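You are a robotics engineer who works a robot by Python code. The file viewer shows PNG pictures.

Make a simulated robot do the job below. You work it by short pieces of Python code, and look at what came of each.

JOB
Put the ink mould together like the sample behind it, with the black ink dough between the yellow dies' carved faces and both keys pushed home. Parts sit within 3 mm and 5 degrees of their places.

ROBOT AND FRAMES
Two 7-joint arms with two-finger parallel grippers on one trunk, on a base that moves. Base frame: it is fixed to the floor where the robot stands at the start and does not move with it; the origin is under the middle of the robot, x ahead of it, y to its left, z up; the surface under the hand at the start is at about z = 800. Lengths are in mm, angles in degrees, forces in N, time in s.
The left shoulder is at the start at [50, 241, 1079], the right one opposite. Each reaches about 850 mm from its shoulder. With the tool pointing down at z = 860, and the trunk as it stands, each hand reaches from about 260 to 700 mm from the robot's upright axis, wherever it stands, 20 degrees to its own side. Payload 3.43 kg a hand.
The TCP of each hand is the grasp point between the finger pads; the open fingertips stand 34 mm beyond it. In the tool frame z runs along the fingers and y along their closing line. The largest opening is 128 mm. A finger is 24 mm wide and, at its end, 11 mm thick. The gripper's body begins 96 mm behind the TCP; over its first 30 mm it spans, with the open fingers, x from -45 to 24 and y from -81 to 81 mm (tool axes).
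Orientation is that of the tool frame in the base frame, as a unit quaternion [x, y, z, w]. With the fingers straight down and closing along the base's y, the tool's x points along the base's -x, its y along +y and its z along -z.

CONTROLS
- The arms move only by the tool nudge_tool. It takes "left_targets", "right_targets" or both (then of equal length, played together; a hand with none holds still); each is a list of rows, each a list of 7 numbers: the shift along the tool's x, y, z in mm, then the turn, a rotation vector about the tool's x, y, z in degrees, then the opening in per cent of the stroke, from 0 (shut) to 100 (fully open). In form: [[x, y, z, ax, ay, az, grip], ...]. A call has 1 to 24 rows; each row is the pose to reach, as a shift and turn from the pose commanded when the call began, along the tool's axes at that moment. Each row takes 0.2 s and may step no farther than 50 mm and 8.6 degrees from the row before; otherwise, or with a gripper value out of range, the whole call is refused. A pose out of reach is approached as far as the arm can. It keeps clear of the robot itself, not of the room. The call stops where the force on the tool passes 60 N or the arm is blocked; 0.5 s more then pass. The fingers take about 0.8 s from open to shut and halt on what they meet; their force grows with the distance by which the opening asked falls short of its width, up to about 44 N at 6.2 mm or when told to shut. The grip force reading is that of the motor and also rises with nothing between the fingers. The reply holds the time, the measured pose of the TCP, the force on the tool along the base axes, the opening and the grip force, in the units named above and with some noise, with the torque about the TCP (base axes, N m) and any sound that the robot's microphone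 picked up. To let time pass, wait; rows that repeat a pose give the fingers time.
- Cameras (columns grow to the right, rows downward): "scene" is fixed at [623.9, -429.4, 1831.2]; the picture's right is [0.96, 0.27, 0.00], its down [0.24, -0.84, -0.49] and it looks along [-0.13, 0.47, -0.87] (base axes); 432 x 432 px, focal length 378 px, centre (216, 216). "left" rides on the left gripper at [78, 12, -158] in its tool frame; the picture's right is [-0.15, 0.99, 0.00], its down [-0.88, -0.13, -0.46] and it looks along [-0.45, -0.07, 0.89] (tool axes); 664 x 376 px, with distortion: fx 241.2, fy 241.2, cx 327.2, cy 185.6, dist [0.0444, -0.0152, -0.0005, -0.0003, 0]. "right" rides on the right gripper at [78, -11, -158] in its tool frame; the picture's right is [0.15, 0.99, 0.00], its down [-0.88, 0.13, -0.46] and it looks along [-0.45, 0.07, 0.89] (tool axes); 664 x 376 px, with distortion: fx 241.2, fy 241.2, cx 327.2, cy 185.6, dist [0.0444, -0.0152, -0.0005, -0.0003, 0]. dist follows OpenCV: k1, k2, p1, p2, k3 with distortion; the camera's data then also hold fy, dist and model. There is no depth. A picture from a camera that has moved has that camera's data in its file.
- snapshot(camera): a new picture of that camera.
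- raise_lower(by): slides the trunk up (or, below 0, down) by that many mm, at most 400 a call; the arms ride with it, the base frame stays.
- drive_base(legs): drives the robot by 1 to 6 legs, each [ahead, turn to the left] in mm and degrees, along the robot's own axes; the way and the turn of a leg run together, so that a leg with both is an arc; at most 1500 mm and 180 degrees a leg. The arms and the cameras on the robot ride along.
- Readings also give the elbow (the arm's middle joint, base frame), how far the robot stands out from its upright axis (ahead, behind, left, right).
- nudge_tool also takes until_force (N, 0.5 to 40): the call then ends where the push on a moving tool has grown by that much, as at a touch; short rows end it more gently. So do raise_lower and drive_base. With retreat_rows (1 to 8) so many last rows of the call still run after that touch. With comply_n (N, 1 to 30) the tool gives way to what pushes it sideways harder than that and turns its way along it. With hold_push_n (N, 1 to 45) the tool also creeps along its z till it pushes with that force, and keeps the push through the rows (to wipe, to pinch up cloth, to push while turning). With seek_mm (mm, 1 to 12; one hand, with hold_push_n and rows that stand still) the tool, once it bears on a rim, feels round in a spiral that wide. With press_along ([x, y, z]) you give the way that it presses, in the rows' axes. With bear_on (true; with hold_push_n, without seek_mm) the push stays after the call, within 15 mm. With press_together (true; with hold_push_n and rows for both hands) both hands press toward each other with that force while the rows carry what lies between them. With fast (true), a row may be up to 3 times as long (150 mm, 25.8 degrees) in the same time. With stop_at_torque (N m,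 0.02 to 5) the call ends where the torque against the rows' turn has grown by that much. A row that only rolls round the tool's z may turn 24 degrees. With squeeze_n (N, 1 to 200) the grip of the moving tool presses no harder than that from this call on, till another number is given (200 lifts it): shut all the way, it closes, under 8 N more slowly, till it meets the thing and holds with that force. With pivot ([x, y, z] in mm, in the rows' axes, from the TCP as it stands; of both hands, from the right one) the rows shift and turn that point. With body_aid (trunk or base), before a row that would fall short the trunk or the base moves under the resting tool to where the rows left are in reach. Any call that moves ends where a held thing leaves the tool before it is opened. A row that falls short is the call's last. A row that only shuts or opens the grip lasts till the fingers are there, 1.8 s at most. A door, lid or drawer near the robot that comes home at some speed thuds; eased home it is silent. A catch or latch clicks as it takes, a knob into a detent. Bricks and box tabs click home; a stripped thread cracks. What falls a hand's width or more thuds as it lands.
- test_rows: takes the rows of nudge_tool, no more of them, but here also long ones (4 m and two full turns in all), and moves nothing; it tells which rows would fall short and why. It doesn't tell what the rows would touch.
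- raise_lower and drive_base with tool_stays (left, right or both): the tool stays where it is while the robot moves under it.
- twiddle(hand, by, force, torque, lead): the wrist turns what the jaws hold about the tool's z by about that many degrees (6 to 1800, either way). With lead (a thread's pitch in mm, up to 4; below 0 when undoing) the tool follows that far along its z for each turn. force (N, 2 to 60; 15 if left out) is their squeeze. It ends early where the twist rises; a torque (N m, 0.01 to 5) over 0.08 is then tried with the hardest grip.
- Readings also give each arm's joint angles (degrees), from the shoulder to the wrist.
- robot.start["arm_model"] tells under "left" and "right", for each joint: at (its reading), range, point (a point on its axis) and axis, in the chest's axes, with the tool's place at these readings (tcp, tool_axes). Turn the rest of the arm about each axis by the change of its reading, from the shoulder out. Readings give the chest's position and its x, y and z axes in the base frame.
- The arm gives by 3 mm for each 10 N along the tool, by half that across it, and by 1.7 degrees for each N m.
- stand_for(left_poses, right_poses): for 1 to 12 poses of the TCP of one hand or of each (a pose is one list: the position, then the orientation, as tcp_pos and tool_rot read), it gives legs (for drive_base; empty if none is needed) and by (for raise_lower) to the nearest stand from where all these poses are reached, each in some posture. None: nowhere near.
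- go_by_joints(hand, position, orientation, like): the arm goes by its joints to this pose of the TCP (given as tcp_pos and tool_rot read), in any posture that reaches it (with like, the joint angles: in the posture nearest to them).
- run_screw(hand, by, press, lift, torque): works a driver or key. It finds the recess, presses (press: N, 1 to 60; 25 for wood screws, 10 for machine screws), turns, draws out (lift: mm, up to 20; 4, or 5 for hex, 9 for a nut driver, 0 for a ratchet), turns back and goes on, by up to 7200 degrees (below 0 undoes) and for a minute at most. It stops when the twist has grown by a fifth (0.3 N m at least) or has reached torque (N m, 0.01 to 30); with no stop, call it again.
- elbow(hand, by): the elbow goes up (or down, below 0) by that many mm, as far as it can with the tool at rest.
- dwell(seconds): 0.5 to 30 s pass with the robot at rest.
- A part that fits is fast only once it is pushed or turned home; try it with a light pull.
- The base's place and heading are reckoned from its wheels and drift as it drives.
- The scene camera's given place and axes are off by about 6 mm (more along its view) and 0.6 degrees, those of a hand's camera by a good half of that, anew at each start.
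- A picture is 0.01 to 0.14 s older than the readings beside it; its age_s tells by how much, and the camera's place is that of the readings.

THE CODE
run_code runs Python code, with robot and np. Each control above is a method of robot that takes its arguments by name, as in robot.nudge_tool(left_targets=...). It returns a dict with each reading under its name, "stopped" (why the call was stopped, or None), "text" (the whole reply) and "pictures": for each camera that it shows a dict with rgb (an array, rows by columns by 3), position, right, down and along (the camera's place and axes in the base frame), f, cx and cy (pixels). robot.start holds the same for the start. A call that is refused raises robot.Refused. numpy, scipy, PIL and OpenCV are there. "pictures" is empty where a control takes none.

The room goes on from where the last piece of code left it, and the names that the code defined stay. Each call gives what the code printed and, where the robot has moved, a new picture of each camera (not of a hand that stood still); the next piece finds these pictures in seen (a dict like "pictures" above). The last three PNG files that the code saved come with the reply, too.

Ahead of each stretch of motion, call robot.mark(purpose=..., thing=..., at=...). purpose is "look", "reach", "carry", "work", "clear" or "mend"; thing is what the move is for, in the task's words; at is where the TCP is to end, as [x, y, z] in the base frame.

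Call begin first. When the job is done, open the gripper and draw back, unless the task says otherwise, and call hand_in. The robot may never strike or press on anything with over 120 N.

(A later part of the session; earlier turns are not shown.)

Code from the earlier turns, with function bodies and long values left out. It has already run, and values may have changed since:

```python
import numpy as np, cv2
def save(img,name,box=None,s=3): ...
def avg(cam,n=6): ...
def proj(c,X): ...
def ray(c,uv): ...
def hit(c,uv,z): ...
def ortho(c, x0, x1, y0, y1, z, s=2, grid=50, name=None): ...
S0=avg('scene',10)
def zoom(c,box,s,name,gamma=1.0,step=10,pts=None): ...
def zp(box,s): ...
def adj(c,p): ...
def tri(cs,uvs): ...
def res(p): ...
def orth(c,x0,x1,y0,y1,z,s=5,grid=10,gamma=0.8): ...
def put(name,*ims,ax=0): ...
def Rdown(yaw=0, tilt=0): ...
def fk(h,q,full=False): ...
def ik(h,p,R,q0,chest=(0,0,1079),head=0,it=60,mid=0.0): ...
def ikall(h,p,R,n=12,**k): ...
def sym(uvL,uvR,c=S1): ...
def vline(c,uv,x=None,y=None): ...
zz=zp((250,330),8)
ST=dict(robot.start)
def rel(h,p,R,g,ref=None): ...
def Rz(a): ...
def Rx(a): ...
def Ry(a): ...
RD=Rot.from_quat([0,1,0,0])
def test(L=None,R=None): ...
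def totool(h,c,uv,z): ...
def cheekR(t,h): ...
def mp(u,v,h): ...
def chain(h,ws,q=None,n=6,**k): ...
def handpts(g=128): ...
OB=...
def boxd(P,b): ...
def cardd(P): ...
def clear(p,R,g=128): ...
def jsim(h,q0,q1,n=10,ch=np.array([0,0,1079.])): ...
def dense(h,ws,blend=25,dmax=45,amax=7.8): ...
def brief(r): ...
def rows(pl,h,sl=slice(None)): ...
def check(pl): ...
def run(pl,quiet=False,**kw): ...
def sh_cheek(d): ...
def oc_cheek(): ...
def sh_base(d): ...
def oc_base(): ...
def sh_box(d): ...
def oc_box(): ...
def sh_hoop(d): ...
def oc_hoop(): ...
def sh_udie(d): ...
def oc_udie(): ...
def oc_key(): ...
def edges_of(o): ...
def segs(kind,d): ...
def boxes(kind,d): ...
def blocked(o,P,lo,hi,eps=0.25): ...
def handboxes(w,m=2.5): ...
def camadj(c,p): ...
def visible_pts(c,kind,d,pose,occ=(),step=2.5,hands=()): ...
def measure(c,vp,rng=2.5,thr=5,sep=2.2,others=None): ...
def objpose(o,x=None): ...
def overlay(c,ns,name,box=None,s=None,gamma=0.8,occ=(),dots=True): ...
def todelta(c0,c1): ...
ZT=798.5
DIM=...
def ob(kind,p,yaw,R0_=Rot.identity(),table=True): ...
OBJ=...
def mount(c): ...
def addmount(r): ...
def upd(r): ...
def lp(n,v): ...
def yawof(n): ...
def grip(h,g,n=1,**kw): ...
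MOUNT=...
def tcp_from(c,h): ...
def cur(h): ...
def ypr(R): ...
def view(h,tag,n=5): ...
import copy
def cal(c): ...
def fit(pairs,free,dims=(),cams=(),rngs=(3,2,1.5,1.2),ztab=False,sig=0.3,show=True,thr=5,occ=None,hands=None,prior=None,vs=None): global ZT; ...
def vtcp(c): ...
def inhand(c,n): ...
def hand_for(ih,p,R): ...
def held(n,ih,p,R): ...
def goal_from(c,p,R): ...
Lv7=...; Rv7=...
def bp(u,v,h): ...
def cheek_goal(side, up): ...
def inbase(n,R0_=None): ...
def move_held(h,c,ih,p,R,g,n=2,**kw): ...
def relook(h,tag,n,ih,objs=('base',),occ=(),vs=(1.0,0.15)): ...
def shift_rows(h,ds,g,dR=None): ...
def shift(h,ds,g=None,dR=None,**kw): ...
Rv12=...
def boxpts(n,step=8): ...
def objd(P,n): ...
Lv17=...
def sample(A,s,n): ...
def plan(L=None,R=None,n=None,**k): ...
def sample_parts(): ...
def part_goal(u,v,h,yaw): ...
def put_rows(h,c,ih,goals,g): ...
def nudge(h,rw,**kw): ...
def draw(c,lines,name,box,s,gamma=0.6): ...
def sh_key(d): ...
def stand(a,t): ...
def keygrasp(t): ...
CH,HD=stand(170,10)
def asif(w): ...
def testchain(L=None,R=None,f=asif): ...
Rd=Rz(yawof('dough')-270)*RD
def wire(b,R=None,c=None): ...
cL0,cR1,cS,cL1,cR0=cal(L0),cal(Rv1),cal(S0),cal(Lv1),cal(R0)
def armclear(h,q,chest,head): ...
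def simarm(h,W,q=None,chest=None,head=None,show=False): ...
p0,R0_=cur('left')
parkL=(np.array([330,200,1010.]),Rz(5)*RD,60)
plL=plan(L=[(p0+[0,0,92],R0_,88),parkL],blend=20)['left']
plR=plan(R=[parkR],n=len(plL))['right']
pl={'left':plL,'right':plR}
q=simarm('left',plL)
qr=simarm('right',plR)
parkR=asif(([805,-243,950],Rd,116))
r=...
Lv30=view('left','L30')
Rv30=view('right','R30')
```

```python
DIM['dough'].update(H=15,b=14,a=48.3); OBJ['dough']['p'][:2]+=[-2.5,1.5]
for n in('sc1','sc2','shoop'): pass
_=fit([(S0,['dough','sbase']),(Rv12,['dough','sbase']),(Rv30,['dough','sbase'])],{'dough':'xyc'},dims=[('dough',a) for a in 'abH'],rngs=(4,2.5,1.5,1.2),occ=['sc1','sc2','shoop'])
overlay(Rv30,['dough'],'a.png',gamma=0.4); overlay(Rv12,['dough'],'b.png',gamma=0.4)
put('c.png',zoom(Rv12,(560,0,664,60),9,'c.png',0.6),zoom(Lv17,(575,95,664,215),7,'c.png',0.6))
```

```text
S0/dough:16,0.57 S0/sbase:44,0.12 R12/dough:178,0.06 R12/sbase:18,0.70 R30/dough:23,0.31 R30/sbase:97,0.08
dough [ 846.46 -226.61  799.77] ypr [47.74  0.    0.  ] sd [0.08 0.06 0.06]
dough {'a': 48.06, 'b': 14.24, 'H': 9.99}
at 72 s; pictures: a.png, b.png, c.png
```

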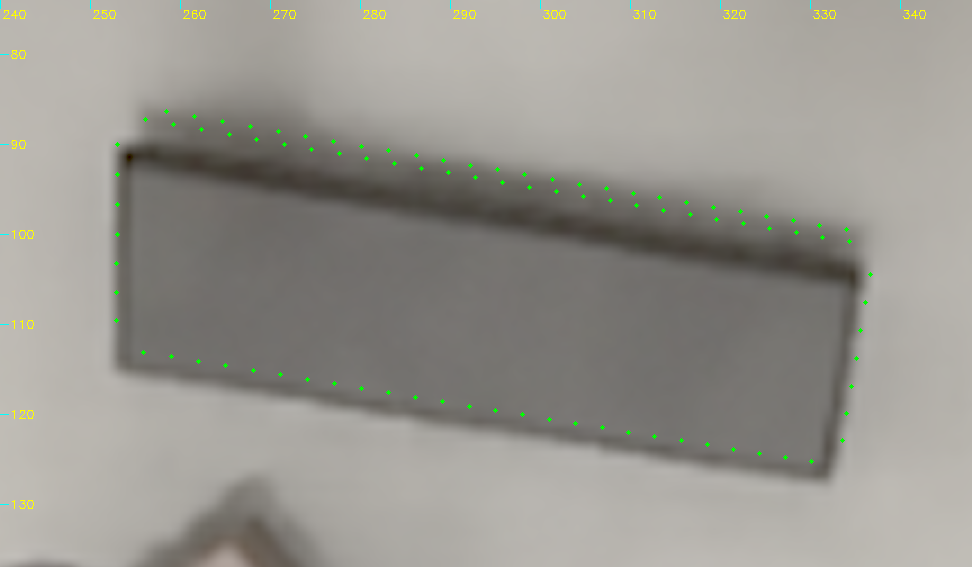

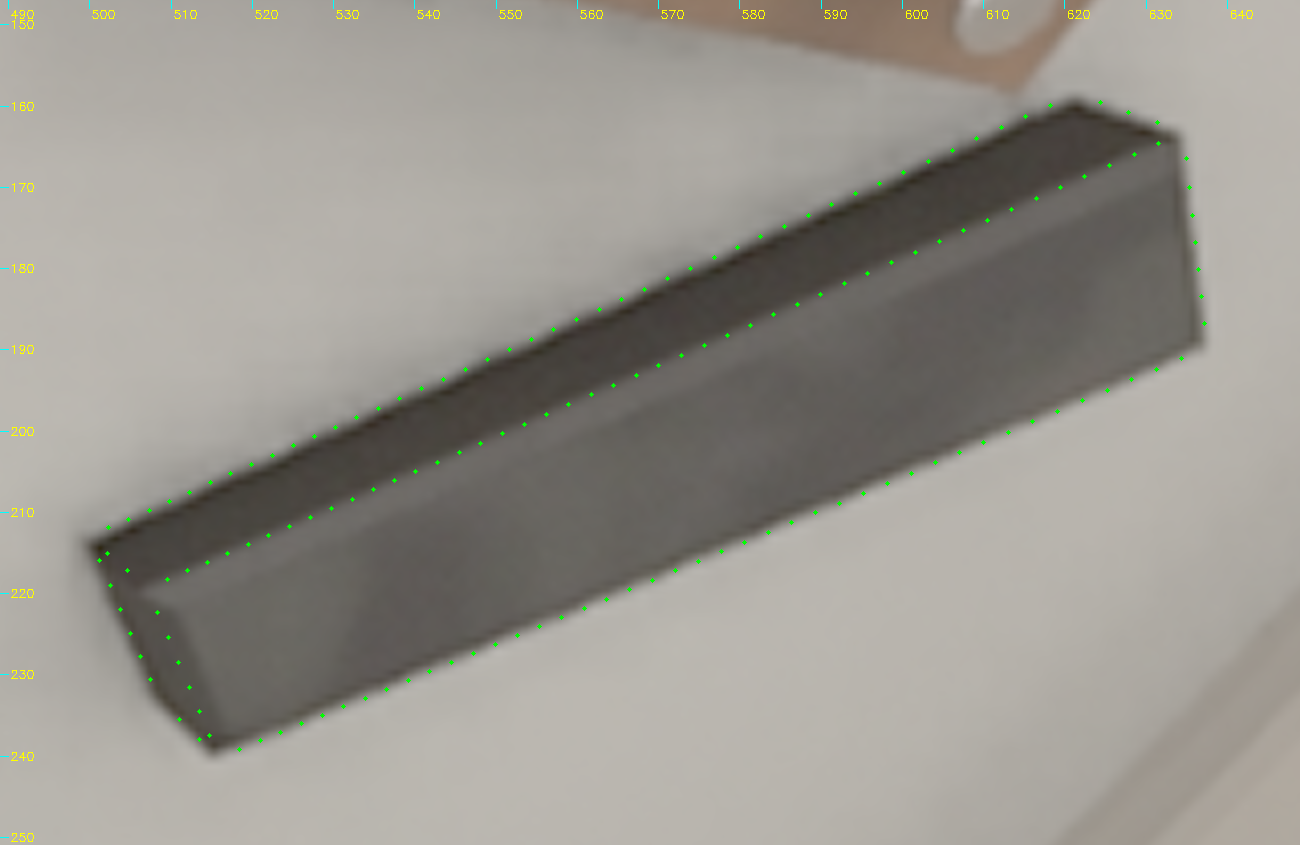

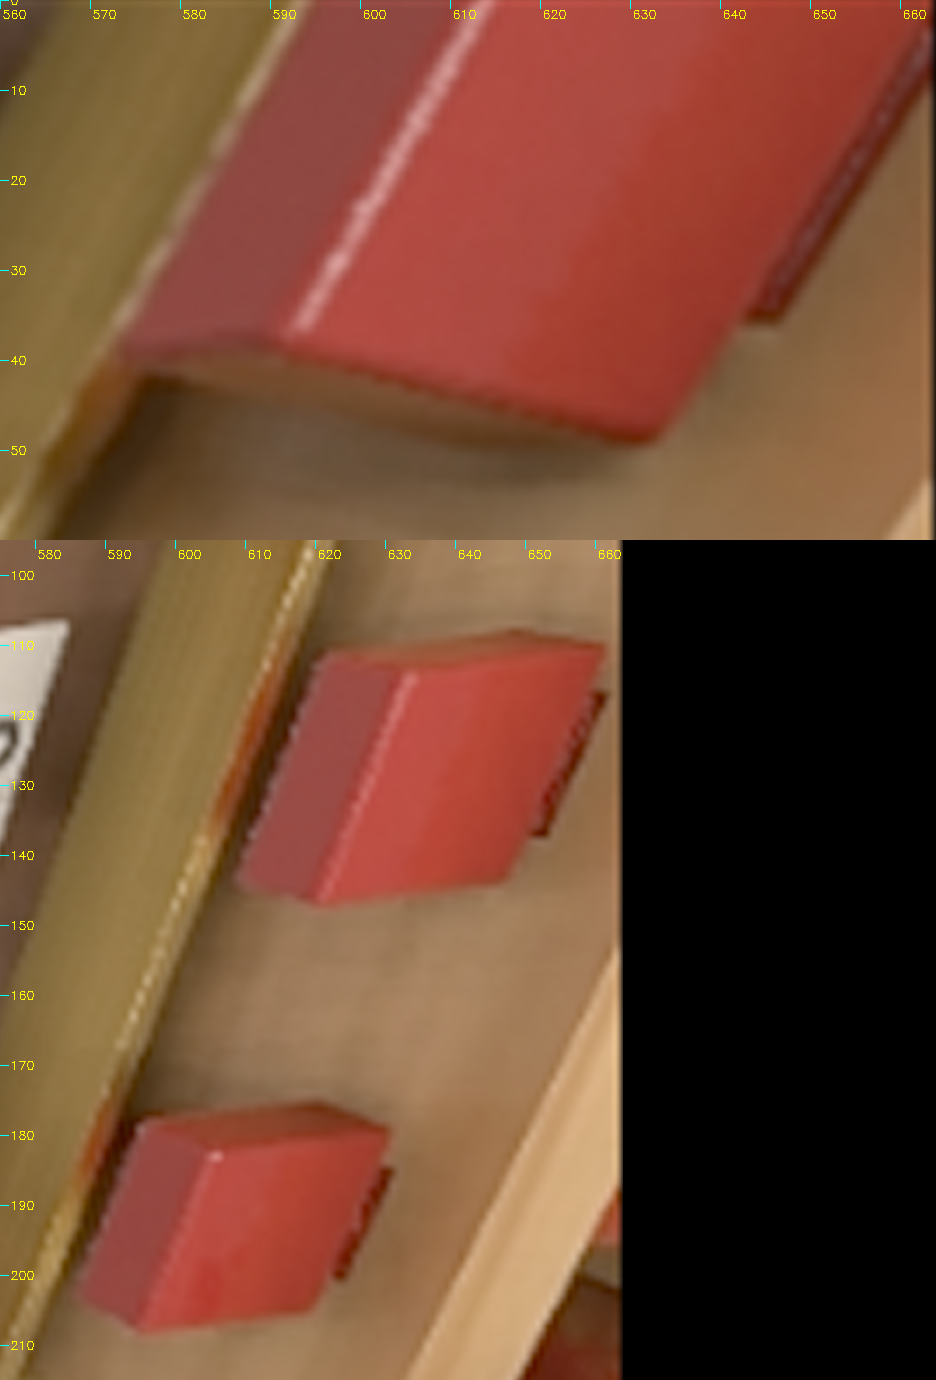

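```python
OBJ['dough']['p']=np.array([844.3,-225.6,ZT+2])
_=fit([(S0,['dough']),(Rv12,['dough']),(Rv30,['dough'])],{'dough':'xyzc'},dims=[('dough',a) for a in 'abH'],rngs=(2,1.5,1.2))
_=fit([(Rv30,['dough'])],{'dough':'xyc'},rngs=(1.5,1.2))
overlay(Rv30,['dough'],'a.png',gamma=0.4)
Rd=Rz(yawof('dough')-270)*RD; dg=OBJ['dough']['p'].copy(); dg[2]=ZT+38; dg-=Rd.apply([0,1.0,0])
pg,Rg=goal_from(Rv30,dg,Rd)
pl=plan(R=[(pg+[0,0,60],Rg,114),(pg+[0,0,12],Rg,114)],dmax=32)
for w in pl['right']:
    B=w[1].apply(handpts(w[2]))+w[0]; print(np.round(w[0]),round(objd(B,'sbase')),round(objd(B,'sc2')),'wall',round(952-B[:,0].max()))
simarm('right',pl['right']); ok=check(pl)
# where is the wall? its foot-shadow and the table's back edge in the right picture
cc=cal(Rv30); zoom(Rv30,(0,0,330,290),4,'b.png',0.6,step=20)
```

```text
S0/dough:16,0.11 R12/dough:176,0.08 R30/dough:37,0.08
dough [ 843.25 -226.21  802.22] ypr [47.78  0.    0.  ] sd [0.08 0.05 0.07 0.06]
dough {'a': 47.8, 'b': 14.09, 'H': 9.83}
R30/dough:38,0.07
dough [ 842.82 -226.68  802.22] ypr [47.97  0.    0.  ] sd [0.11 0.11 0.14]
[ 814. -239.  938.] 86 52 wall 41
[ 830. -232.  916.] 66 55 wall 25
[ 842. -227.  891.] 49 64 wall 13
[ 843. -227.  868.] 35 65 wall 12
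[ 843. -227.  855.] 32 65 wall 12
[ 843. -227.  851.] 32 65 wall 12
right arm nearest ('wall', 48) ik error 0 end q [ 92.  32. -94.  43. -87.  89.  63.] elbow [ 554. -311. 1090.]
right 6 rows; nearest ('wall', 5) lowest 816
every row is in reach
at 72 s; pictures: scene, a.png, b.png
```

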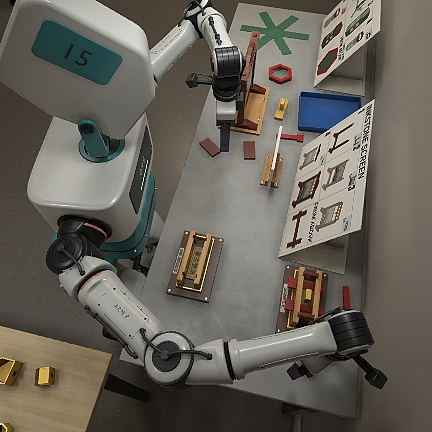

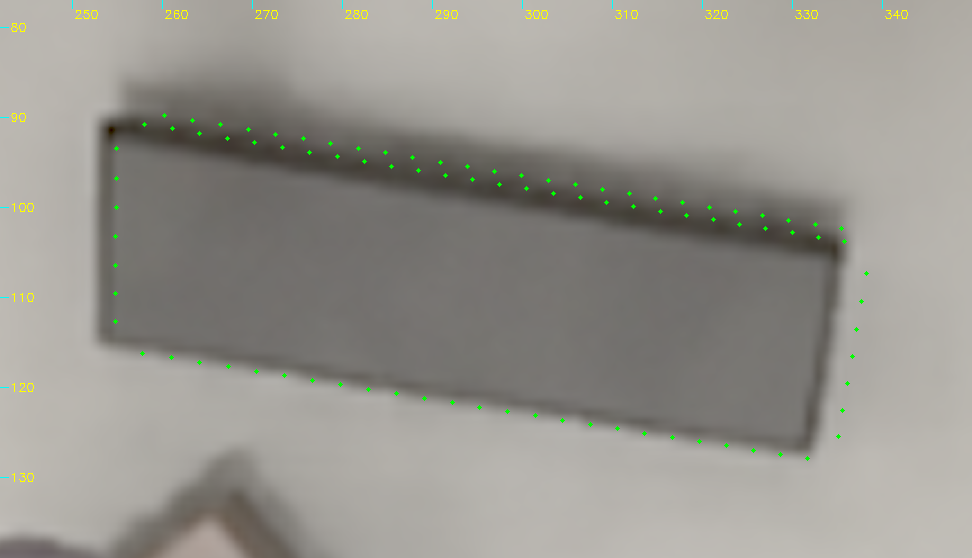

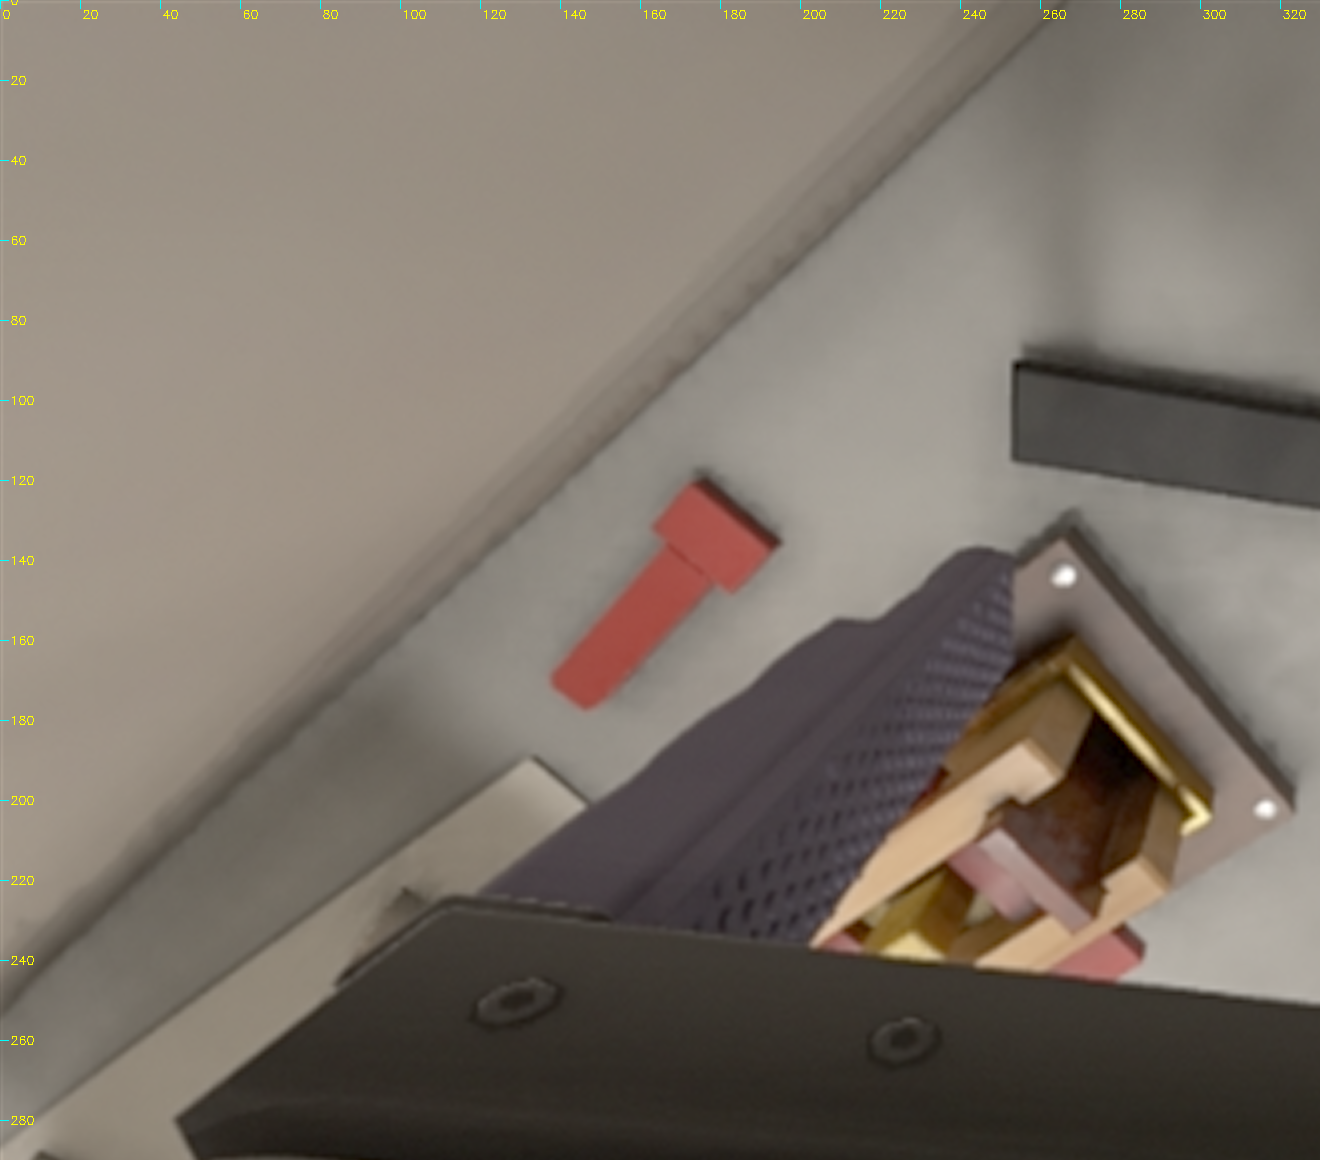

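```python
z4=zp((0,0),4)
print('table edge',[hit(cc,z4(*p),ZT) for p in [(800,250),(560,490),(1000,70)]])
for z in (760,780,800,820): print(z,'band edge',hit(cc,z4(760,240),z),hit(cS,zz(893,700),z),hit(cS,zz(912,20),z))
pL_,RL_=vtcp(Lv7); c7=cal(Rv7); z7=zp((520,0),4)
def camhouse(w,l0,l1):
    M=MOUNT['left'][1].as_matrix(); L=wire(([-w,-w,-l1],[w,w,-l0])); return [RL_.apply(P@M.T+MOUNT['left'][0])+pL_ for P in L]
_=draw(Rv7,[(P,(0,255,0)) for P in camhouse(14,0,36)],'a.png',(520,110,620,200),9)
```

```text
table edge [array([ 940.12, -165.13,  799.77]), array([933.44, -54.05, 799.77]), array([ 940.91, -239.18,  799.77])]
760 band edge [ 958.14 -140.97  760.  ] [ 973.39 -318.9   760.  ] [ 961.94 -107.57  760.  ]
780 band edge [ 952.87 -149.43  780.  ] [ 966.75 -320.96  780.  ] [ 955.52 -113.59  780.  ]
800 band edge [ 947.59 -157.89  800.  ] [ 960.12 -323.01  800.  ] [ 949.09 -119.61  800.  ]
820 band edge [ 942.32 -166.34  820.  ] [ 953.48 -325.07  820.  ] [ 942.67 -125.64  820.  ]
at 72 s; pictures: a.png
```

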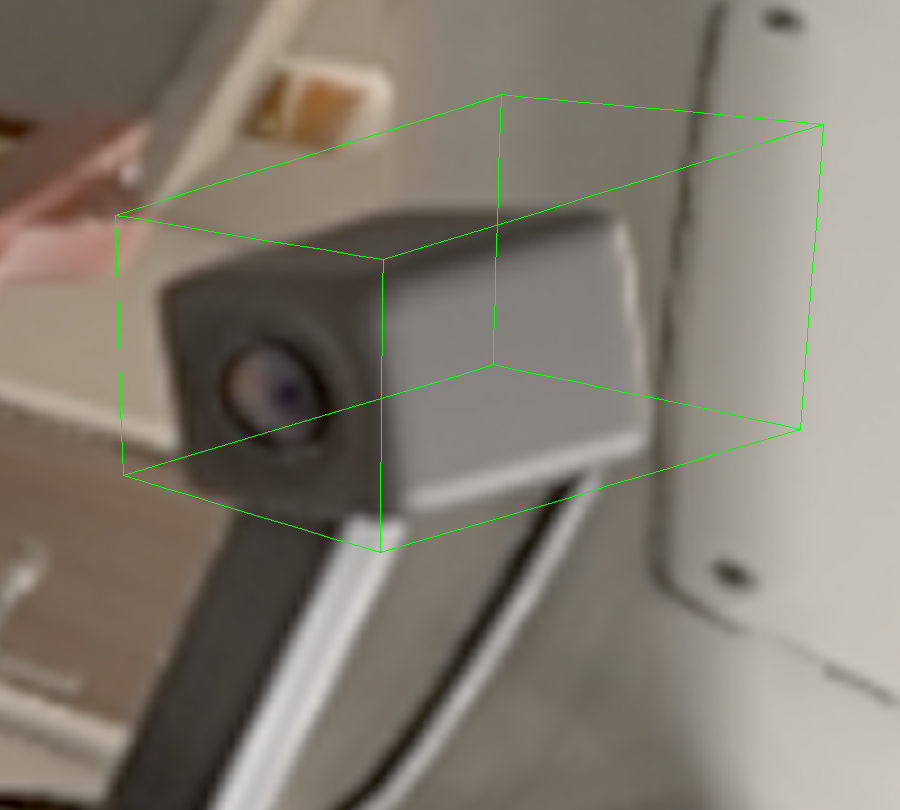

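```python
def handpts(g=128):
    P=[]
    for s in(-1,1):
        for z,t in[(34,11),(17,12),(0,17),(-20,18),(-40,20),(-70,20),(-96,20)]:
            for x in(-12,12): P+=[[x,s*g/2,z],[x,s*(g/2+t),z]]
        for z in(-96,-126,-150):
            for x in(-45,24):
                for y in (0,40,81): P.append([x,s*y,z])
    P+=[[x,y,z] for x in(64,101) for y in(-27,27) for z in(-188,-150)]
    return np.array(P,float)
OB['wall']=([948,-2000,0],[2000,2000,2000])
pl=plan(R=[(pg+[0,0,60],Rg,114),(pg+[0,0,14],Rg,114)],dmax=32)
robot.mark(purpose='reach',thing='black ink dough',at=[float(v) for v in pg])
r=run(pl)
Rv31=view('right','R31')
_=fit([(Rv31,['dough','sbase','k1'])],{},vs=(2,0.15),rngs=(3,2,1.2),occ=['sc1','sc2','shoop'])
_=fit([(Rv31,['dough'])],{'dough':'xyc'},rngs=(2,1.2)); ih=inhand(Rv31,'dough'); print(ih[0],ih[1].as_matrix().round(4).tolist())
overlay(Rv31,['dough'],'a.png',gamma=0.4)
```

```text
t 73.2 stopped: None
  left [460.1, 268.2, 1010.2] ypr [14.59 -0.11 -0.01] F [-0.7, -0.5, 0.1] M [0.02, 0.01, -0.02] w 60.6 gf 0.0 q [ 112.   52.  -81.  123.  117. -104.   80.]
  right [842.2, -227.3, 849.6] ypr [137.8    0.74   0.33] F [-0.5, -0.3, -0.1] M [0.0, 0.01, 0.0] w 114.4 gf 0.0 q [ 92.  32. -94.  43. -88.  89.  63.]
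  ["right joints allow a turn about the tool's z of: [110.0, -230.0]", 'chest position: [169.4, 14.9, 1081.0]']
R31/dough:88,0.19 R31/sbase:96,0.14 R31/k1:10,0.14
  R31 tcp shift [ 0.63  0.2  -0.4 ] turn [0.54 0.18 0.04]
R31/dough:89,0.09
dough [ 843.14 -226.25  802.22] ypr [47.91  0.    0.  ] sd [0.06 0.06 0.08]
[ 0.36  0.54 48.59] [[0.0001, -1.0, 0.0039], [-1.0, -0.0001, 0.0019], [-0.0019, -0.0039, -1.0]]
at 73 s; pictures: scene, right, a.png
```

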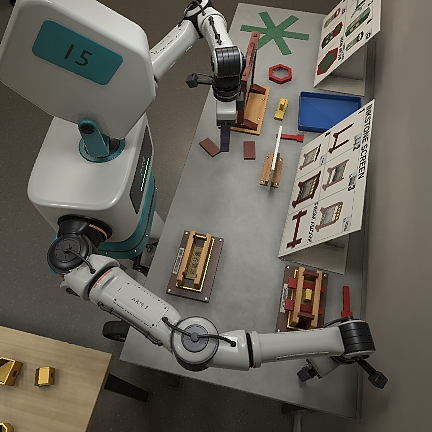

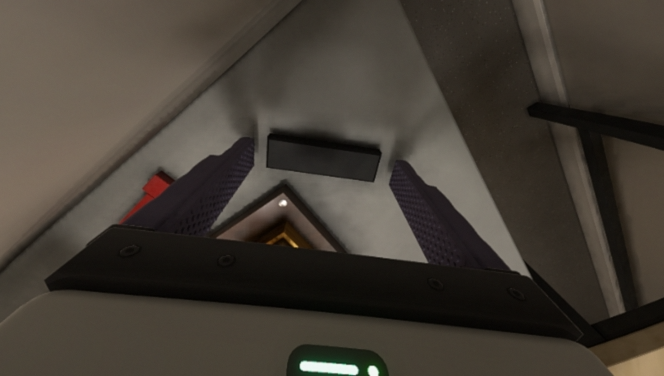

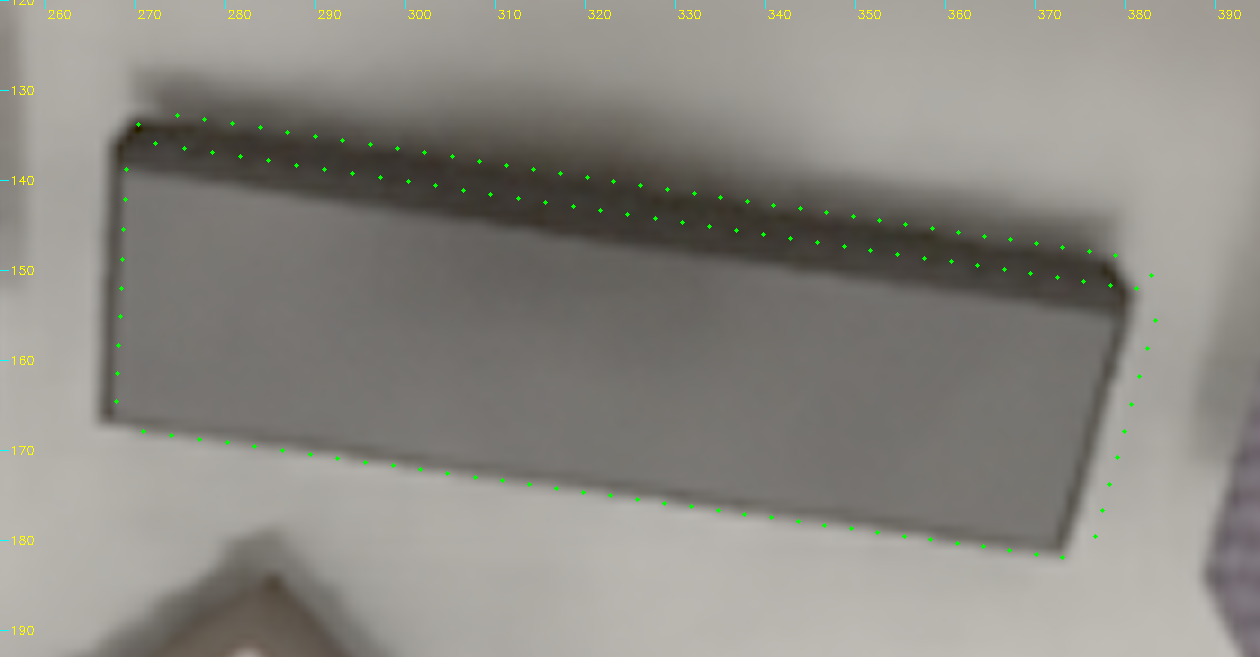

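```python
r=nudge('right',[[0.2,-2.2,9,0,0,0,110/1.28],[0.3,-2.4,13.5,0,0,0,106/1.28]])
r=grip('right',80,squeeze_n=12)
Rv32=view('right','R32')
_=fit([(Rv32,['sbase'])],{},vs=(1,0.1),rngs=(3,2,1.2),occ=['sc1','sc2','shoop'])
OBJ['dough_0']=copy.deepcopy(OBJ['dough'])
ih=inhand(Rv32,'dough'); print(ih[0]); held('dough',(np.array([ih[0][0],1.2,ih[0][2]]),ih[1]),*vtcp(Rv32))
overlay(Rv32,['dough'],'a.png',gamma=0.4,box=(250,125,400,200))
```

```text
t 74.1 stopped: None
  left [460.1, 268.2, 1010.1] ypr [14.59 -0.11 -0.01] F [0.7, -0.1, 0.4] M [0.03, 0.01, -0.01] w 60.6 gf 0.0 q [ 112.   52.  -81.  123.  117. -104.   80.]
  right [846.0, -225.1, 838.3] ypr [137.91   0.7    0.22] F [0.5, 0.4, -0.5] M [-0.03, 0.01, -0.01] w 105.4 gf 0.0 q [ 91.  31. -94.  42. -88.  88.  62.]
  ["right joints allow a turn about the tool's z of: [110.0, -230.0]", 'chest position: [169.4, 14.9, 1081.0]']
t 75.5 stopped: None
  left [460.1, 268.2, 1010.1] ypr [14.59 -0.11 -0.01] F [0.5, 0.5, 0.2] M [-0.01, 0.02, -0.01] w 60.6 gf 0.0 q [ 112.   52.  -81.  123.  117. -104.   80.]
  right [846.0, -225.2, 838.3] ypr [137.91   0.67   0.48] F [0.2, -0.2, 0.0] M [0.0, 0.06, -0.02] w 95.4 gf 8.4 q [ 91.  31. -94.  42. -88.  88.  62.]
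  ["right joints allow a turn about the tool's z of: [110.0, -230.0]", 'chest position: [169.4, 14.9, 1080.9]']
R32/sbase:72,0.17
  R32 tcp shift [-1.15  1.28 -1.05] turn [0.06 0.1  0.02]
[ 0.18  2.98 34.77]
at 76 s; pictures: scene, right, a.png
```

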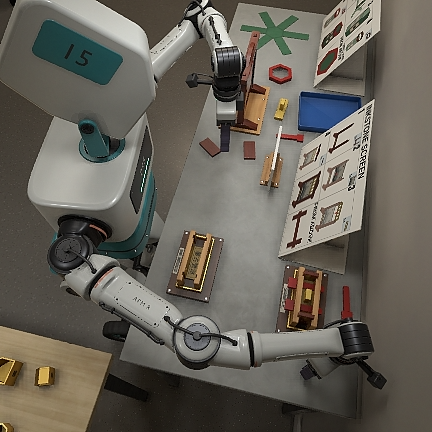

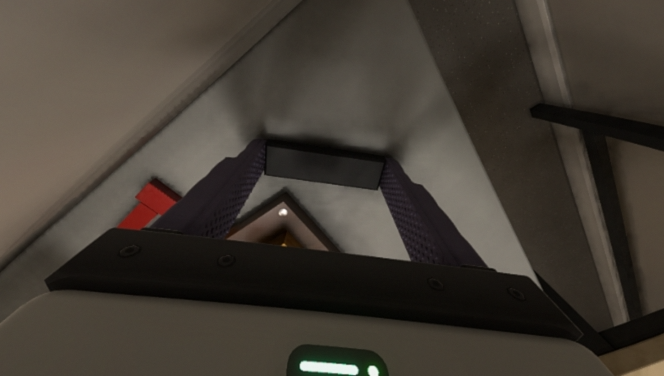

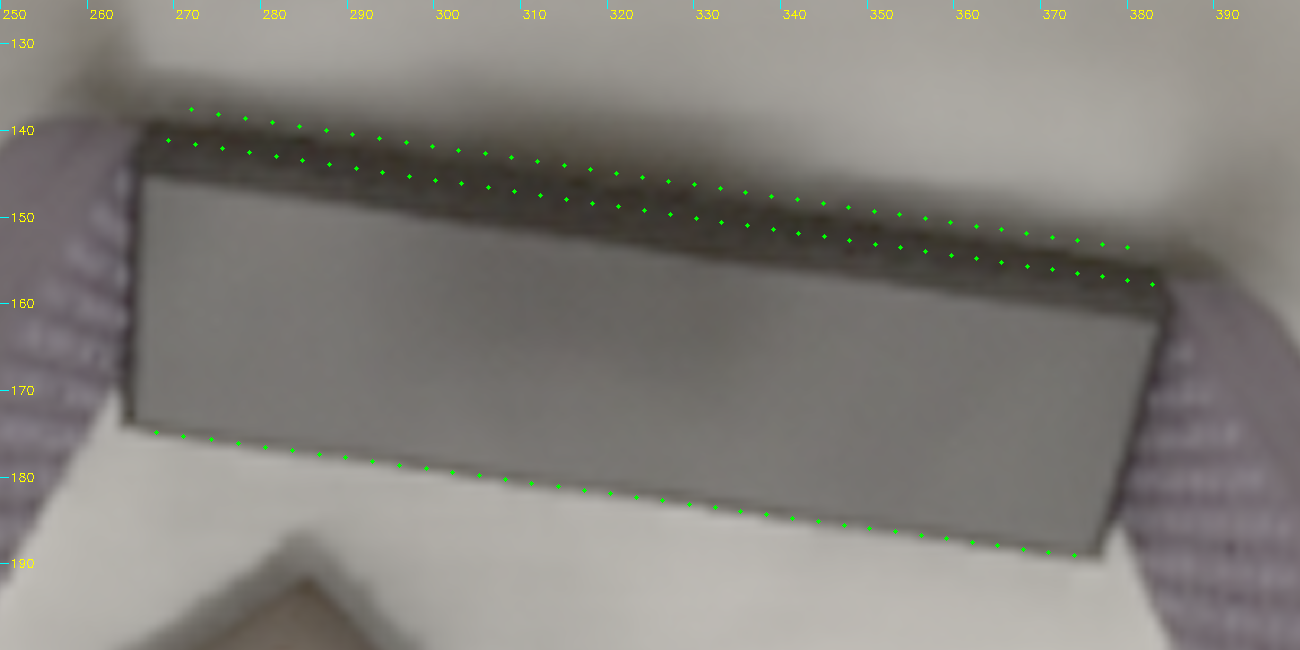

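```python
cc=cal(Rv32); pv,Rv_=vtcp(Rv32); zt=lp('dough',[0,0,DIM['dough']['H']])[2]
Cn=Rv_.inv().apply(np.array([hit(cc,p,zt) for p in [(264.0,174.3),(377.0,189.6)]])-pv); print(Cn)
IH=(np.array([-0.1,Cn[:,1].mean(),34.8]),ih[1]); OBJ['dough']['R0']=Rz(90)
pg,Rg=hand_for(IH,*part_goal(-0.6,0.3,72,90)); print(pg,ypr(Rg))
p0,R0_=cur('right')
pl=plan(R=[(p0+[-8,-8,75],R0_,80),(p0+[-70,-25,110],R0_,80),(pg+[25,-20,25],Rz(-3)*Rg,80),(pg,Rg,80)],dmax=42)
for w in pl['right']:
    P=(w[1]*IH[1]).apply(boxpts('dough'))+w[0]+w[1].apply(IH[0]); B=np.r_[P,w[1].apply(handpts(96))+w[0]]; print(np.round(w[0]),round(objd(B,'c1')),round(objd(B,'c2')),round(objd(B,'sc1')),round(objd(B,'sc2')))
simarm('right',pl['right'])
if check(pl):
    robot.mark(purpose='carry',thing='black ink dough, onto the lower die',at=[float(v) for v in pg-[0,0,61]])
    r=run(pl)
    Rv33=relook('right','R33','dough',IH,objs=('base','c1','c2','hoop'),occ=['ldie'],vs=(2,0.15))
    Lv33=view('left','L33')
    overlay(Rv33,['dough','base','c1','c2','hoop'],'a.png',gamma=0.6)
```

```text
[[-13.73 -47.27  24.52]
 [-13.94  46.74  25.02]]
[463.96 -60.05 924.14] [-177.56    0.67    0.3 ]
[ 843. -227.  862.] 337 296 90 57
[ 839. -232.  901.] 345 306 89 56
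[ 812. -240.  927.] 337 301 76 46
[ 778. -247.  945.] 317 278 63 49
[ 742. -230.  948.] 283 243 39 48
[ 708. -210.  948.] 247 208 37 59
[ 674. -189.  948.] 212 172 52 91
[ 640. -169.  949.] 177 136 83 126
[ 606. -149.  949.] 142 100 118 162
[ 571. -129.  949.] 109 68 154 199
[ 537. -109.  949.] 77 43 191 237
[503. -88. 949.] 51 36 228 273
[479. -72. 939.] 30 26 253 298
[468. -63. 928.] 16 15 264 301
[464. -60. 924.] 12 12 267 302
right arm nearest ('wall', 51) ik error 0 end q [105.  39. -86. 136. -73.  92. 105.] elbow [ 531. -351. 1148.]
right 15 rows; nearest ('wall', 12) lowest 827
every row is in reach
t 79.1 stopped: None
  left [460.1, 268.3, 1010.1] ypr [14.59 -0.11 -0.01] F [-0.2, 0.9, -0.5] M [0.01, 0.03, 0.07] w 60.6 gf 0.1 q [ 112.   52.  -81.  123.  117. -104.   80.]
  right [464.9, -61.0, 924.5] ypr [-177.59    0.23    0.  ] F [-0.1, 0.0, -0.5] M [0.03, -0.01, 0.0] w 95.4 gf 9.0 q [105.  40. -86. 136. -72.  92. 104.]
  ["right joints allow a turn about the tool's z of: [70.0, -280.0]", 'chest position: [169.4, 15.0, 1081.4]']
R33/base:50,0.08 R33/c2:108,0.08 R33/hoop:137,0.07
  R33 tcp shift [-0.68 -1.63 -0.39] turn [ 0.56  0.08 -0.02]
-> dough in base [-1.02 -1.29 73.04] [-0.02  0.49  0.9 ]
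at 79 s; pictures: scene, right, a.png
```

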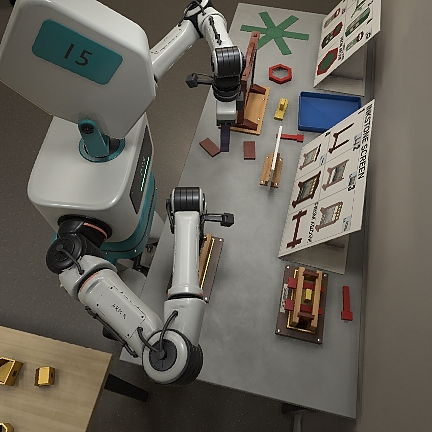

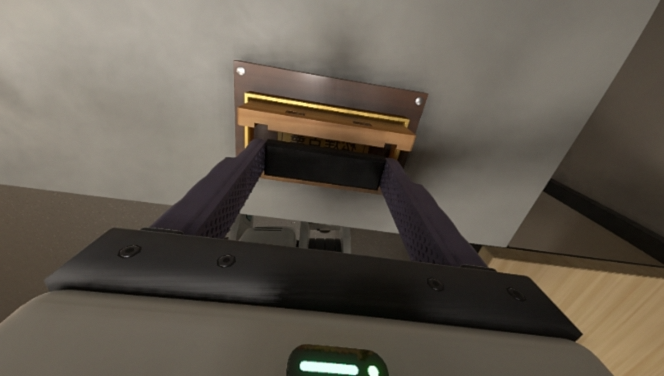

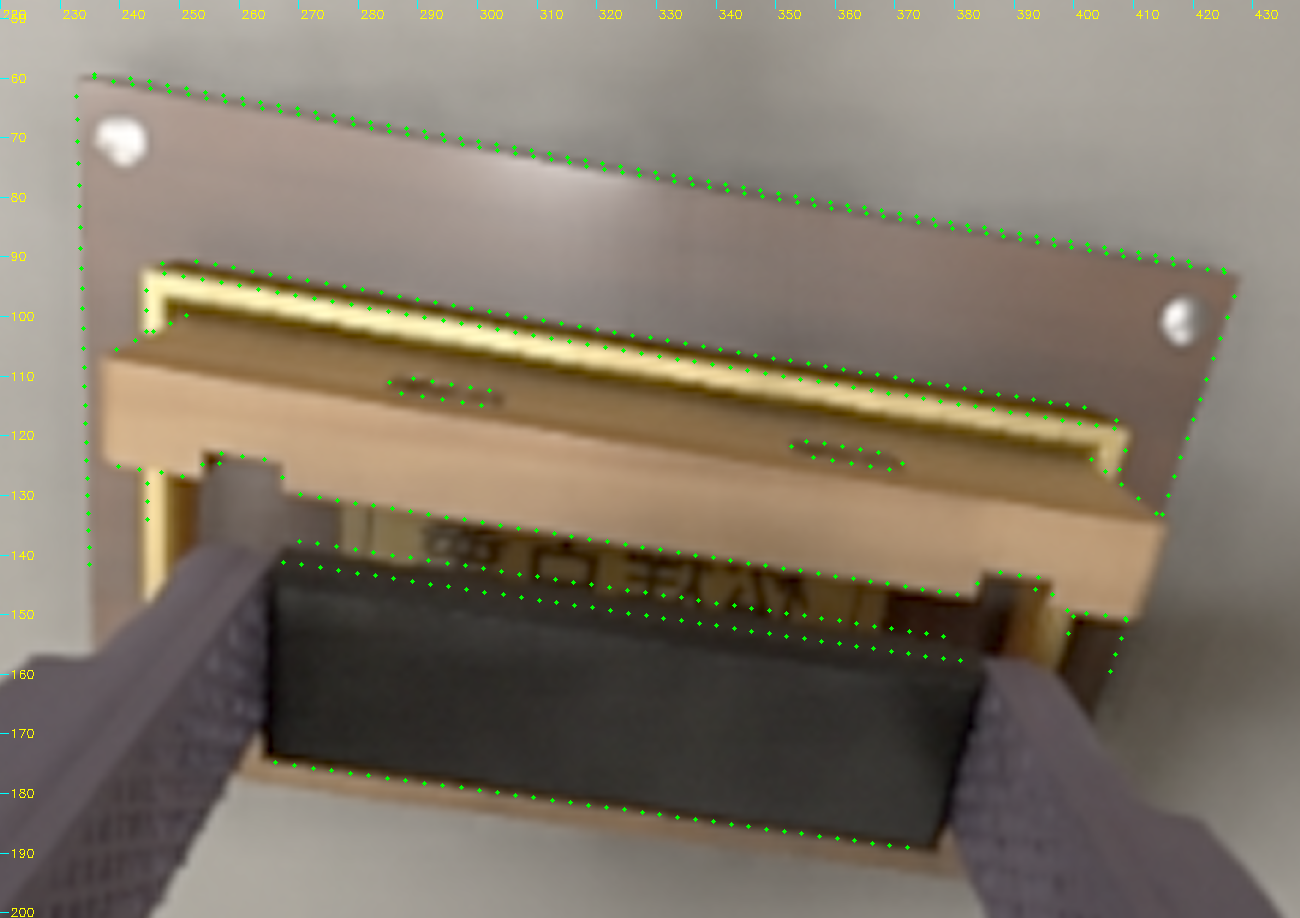

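```python
r=shift('right',[[0.3,1.6,-z] for z in (3,8,13,19,25,31,37,43,49,54)],until_force=4)
Rv34=relook('right','R34','dough',IH,objs=('base','c1','c2','hoop'),occ=['ldie'],vs=(2,0.15))
overlay(Rv34,['dough','base','c1','c2','hoop'],'a.png',gamma=0.5)
```

```text
t 82.0 stopped: None
  left [460.3, 268.0, 1010.7] ypr [14.59 -0.11 -0.01] F [-0.1, -0.8, 0.0] M [0.02, 0.05, -0.02] w 60.6 gf 0.0 q [ 112.   52.  -81.  123.  116. -104.   80.]
  right [465.2, -59.5, 872.3] ypr [-177.71    0.58   -0.1 ] F [-0.6, 0.3, -0.5] M [0.01, 0.01, -0.01] w 95.4 gf 8.4 q [ 99.  40. -93. 138. -84.  87. 106.]
  ["right joints allow a turn about the tool's z of: [70.0, -280.0]", 'chest position: [169.1, 16.0, 1084.2]']
R34/base:40,0.43 R34/c1:68,0.45 R34/c2:148,0.20 R34/hoop:166,0.07
  R34 tcp shift [ 0.1  -1.08  1.24] turn [ 0.57  0.11 -0.  ]
-> dough in base [-0.35  0.34 21.18] [-0.11  0.15  0.86]
at 82 s; pictures: scene, right, a.png
```

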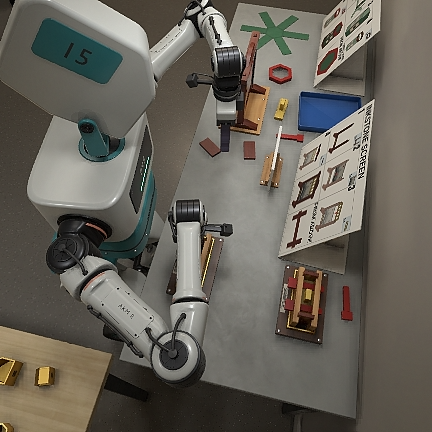

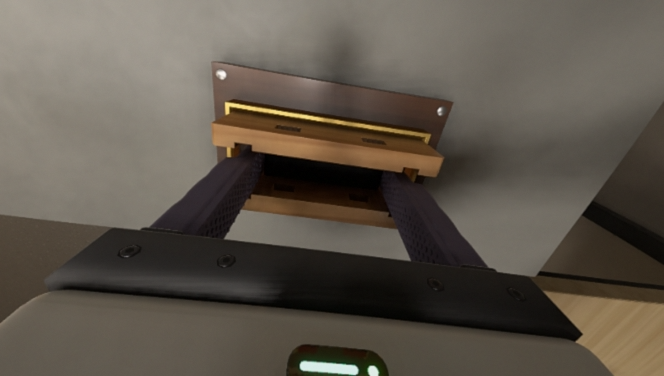

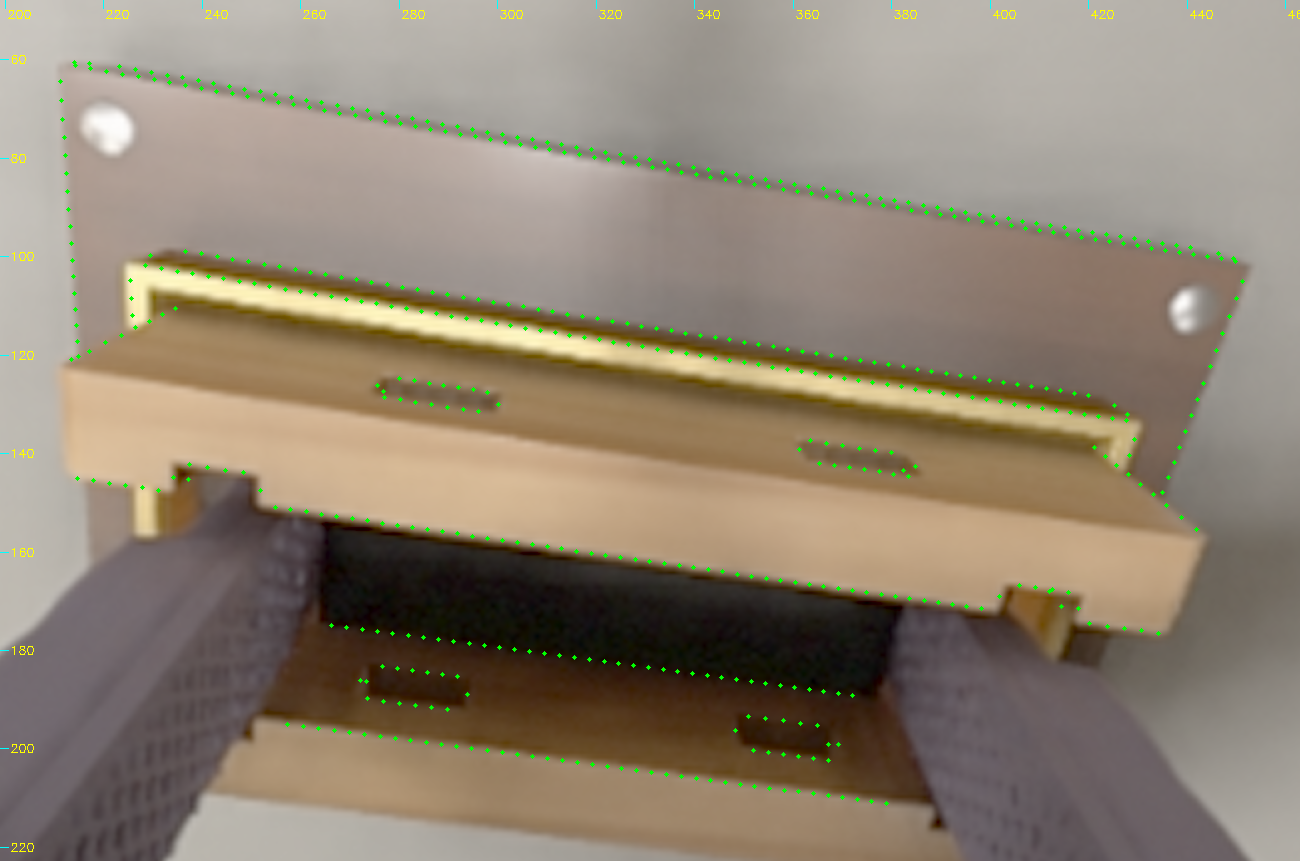

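```python
r=shift('right',[[-.1,-.1,-z] for z in (3,6,8.5,11,13)],until_force=3)
Rv35=relook('right','R35','dough',IH,objs=('base','c1','c2','hoop'),occ=['ldie'],vs=(2,0.15))
```

```text
t 83.2 stopped: stopped in row 4 (right hand): the force on the tool changed by as much as was asked; the commanded pose now lies on the row's line, as far along as the tool got
  left [460.1, 268.3, 1010.1] ypr [14.59 -0.11 -0.01] F [-0.3, 0.2, -0.4] M [0.01, 0.0, -0.02] w 60.6 gf 0.0 q [ 112.   52.  -81.  123.  116. -104.   80.]
  right [464.7, -59.5, 865.9] ypr [-177.6     0.58   -0.22] F [0.1, -0.5, -0.2] M [0.0, 0.02, 0.0] w 95.4 gf 8.8 q [ 98.  40. -94. 138. -85.  87. 106.]
  ["right joints allow a turn about the tool's z of: [60.0, -270.0]", 'chest position: [169.0, 16.1, 1084.2]', "stopped in row 4 (right hand): the force on the tool changed by as much as was asked; the commanded pose now lies on the row's line, as far along as the tool got"]
R35/base:39,0.32 R35/c1:81,0.44 R35/c2:155,0.20 R35/hoop:169,0.08
  R35 tcp shift [ 1.19 -1.39 -0.24] turn [ 0.6   0.21 -0.17]
-> dough in base [-0.25  0.49 14.83] [-0.1   0.11  0.91]
at 83 s; pictures: scene, right
```

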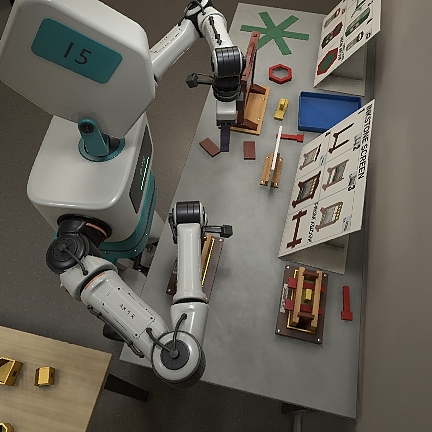

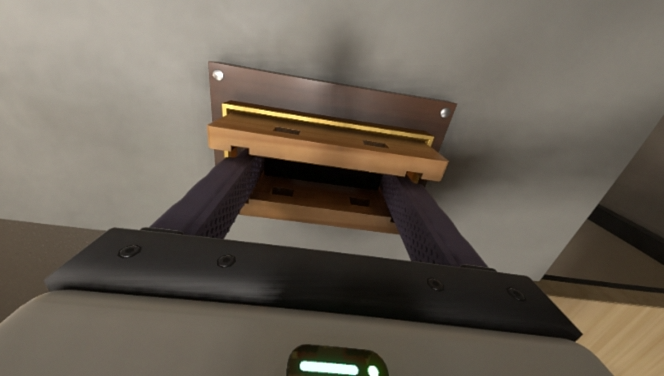

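```python
r=nudge('right',[[0,0,2.0,0,0,0,80/1.28]])
Rv36=relook('right','R36','dough',IH,objs=('base','c1','c2','hoop'),occ=['ldie'],vs=(2,0.15))
robot.mark(purpose='clear',thing='black ink dough',at=[float(v) for v in cur('right')[0]])
r=grip('right',106,squeeze_n=200)
```

```text
t 83.6 stopped: None
  left [460.1, 268.3, 1010.3] ypr [14.59 -0.23 -0.03] F [0.1, 0.2, -0.6] M [-0.01, -0.03, -0.03] w 60.6 gf 0.0 q [ 112.   52.  -81.  123.  116. -104.   80.]
  right [464.5, -59.4, 865.7] ypr [-177.59    0.92    0.02] F [0.4, 0.6, 4.4] M [-0.21, -0.08, 0.04] w 95.4 gf 8.6 q [ 98.  40. -94. 138. -86.  87. 106.]
  ["right joints allow a turn about the tool's z of: [60.0, -270.0]", 'chest position: [168.9, 16.2, 1084.3]']
R36/base:38,0.32 R36/c1:83,0.45 R36/c2:155,0.20 R36/hoop:169,0.07
  R36 tcp shift [-0.39 -0.99  0.73] turn [ 0.51  0.2  -0.11]
-> dough in base [-0.35  0.52 14.58] [-0.12 -0.04  0.93]
t 84.6 stopped: None
  left [460.1, 268.2, 1010.2] ypr [14.59 -0.11 -0.01] F [0.4, 1.2, -0.4] M [0.01, 0.02, 0.01] w 60.6 gf 0.1 q [ 112.   52.  -81.  123.  116. -104.   80.]
  right [464.4, -59.5, 865.7] ypr [-177.59    0.8     0.02] F [0.4, -0.1, 0.4] M [-0.02, 0.0, -0.01] w 105.6 gf 0.1 q [ 98.  40. -94. 138. -85.  87. 106.]
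  ["right joints allow a turn about the tool's z of: [60.0, -270.0]", 'chest position: [169.0, 16.1, 1084.2]']
at 85 s; pictures: scene, right
```

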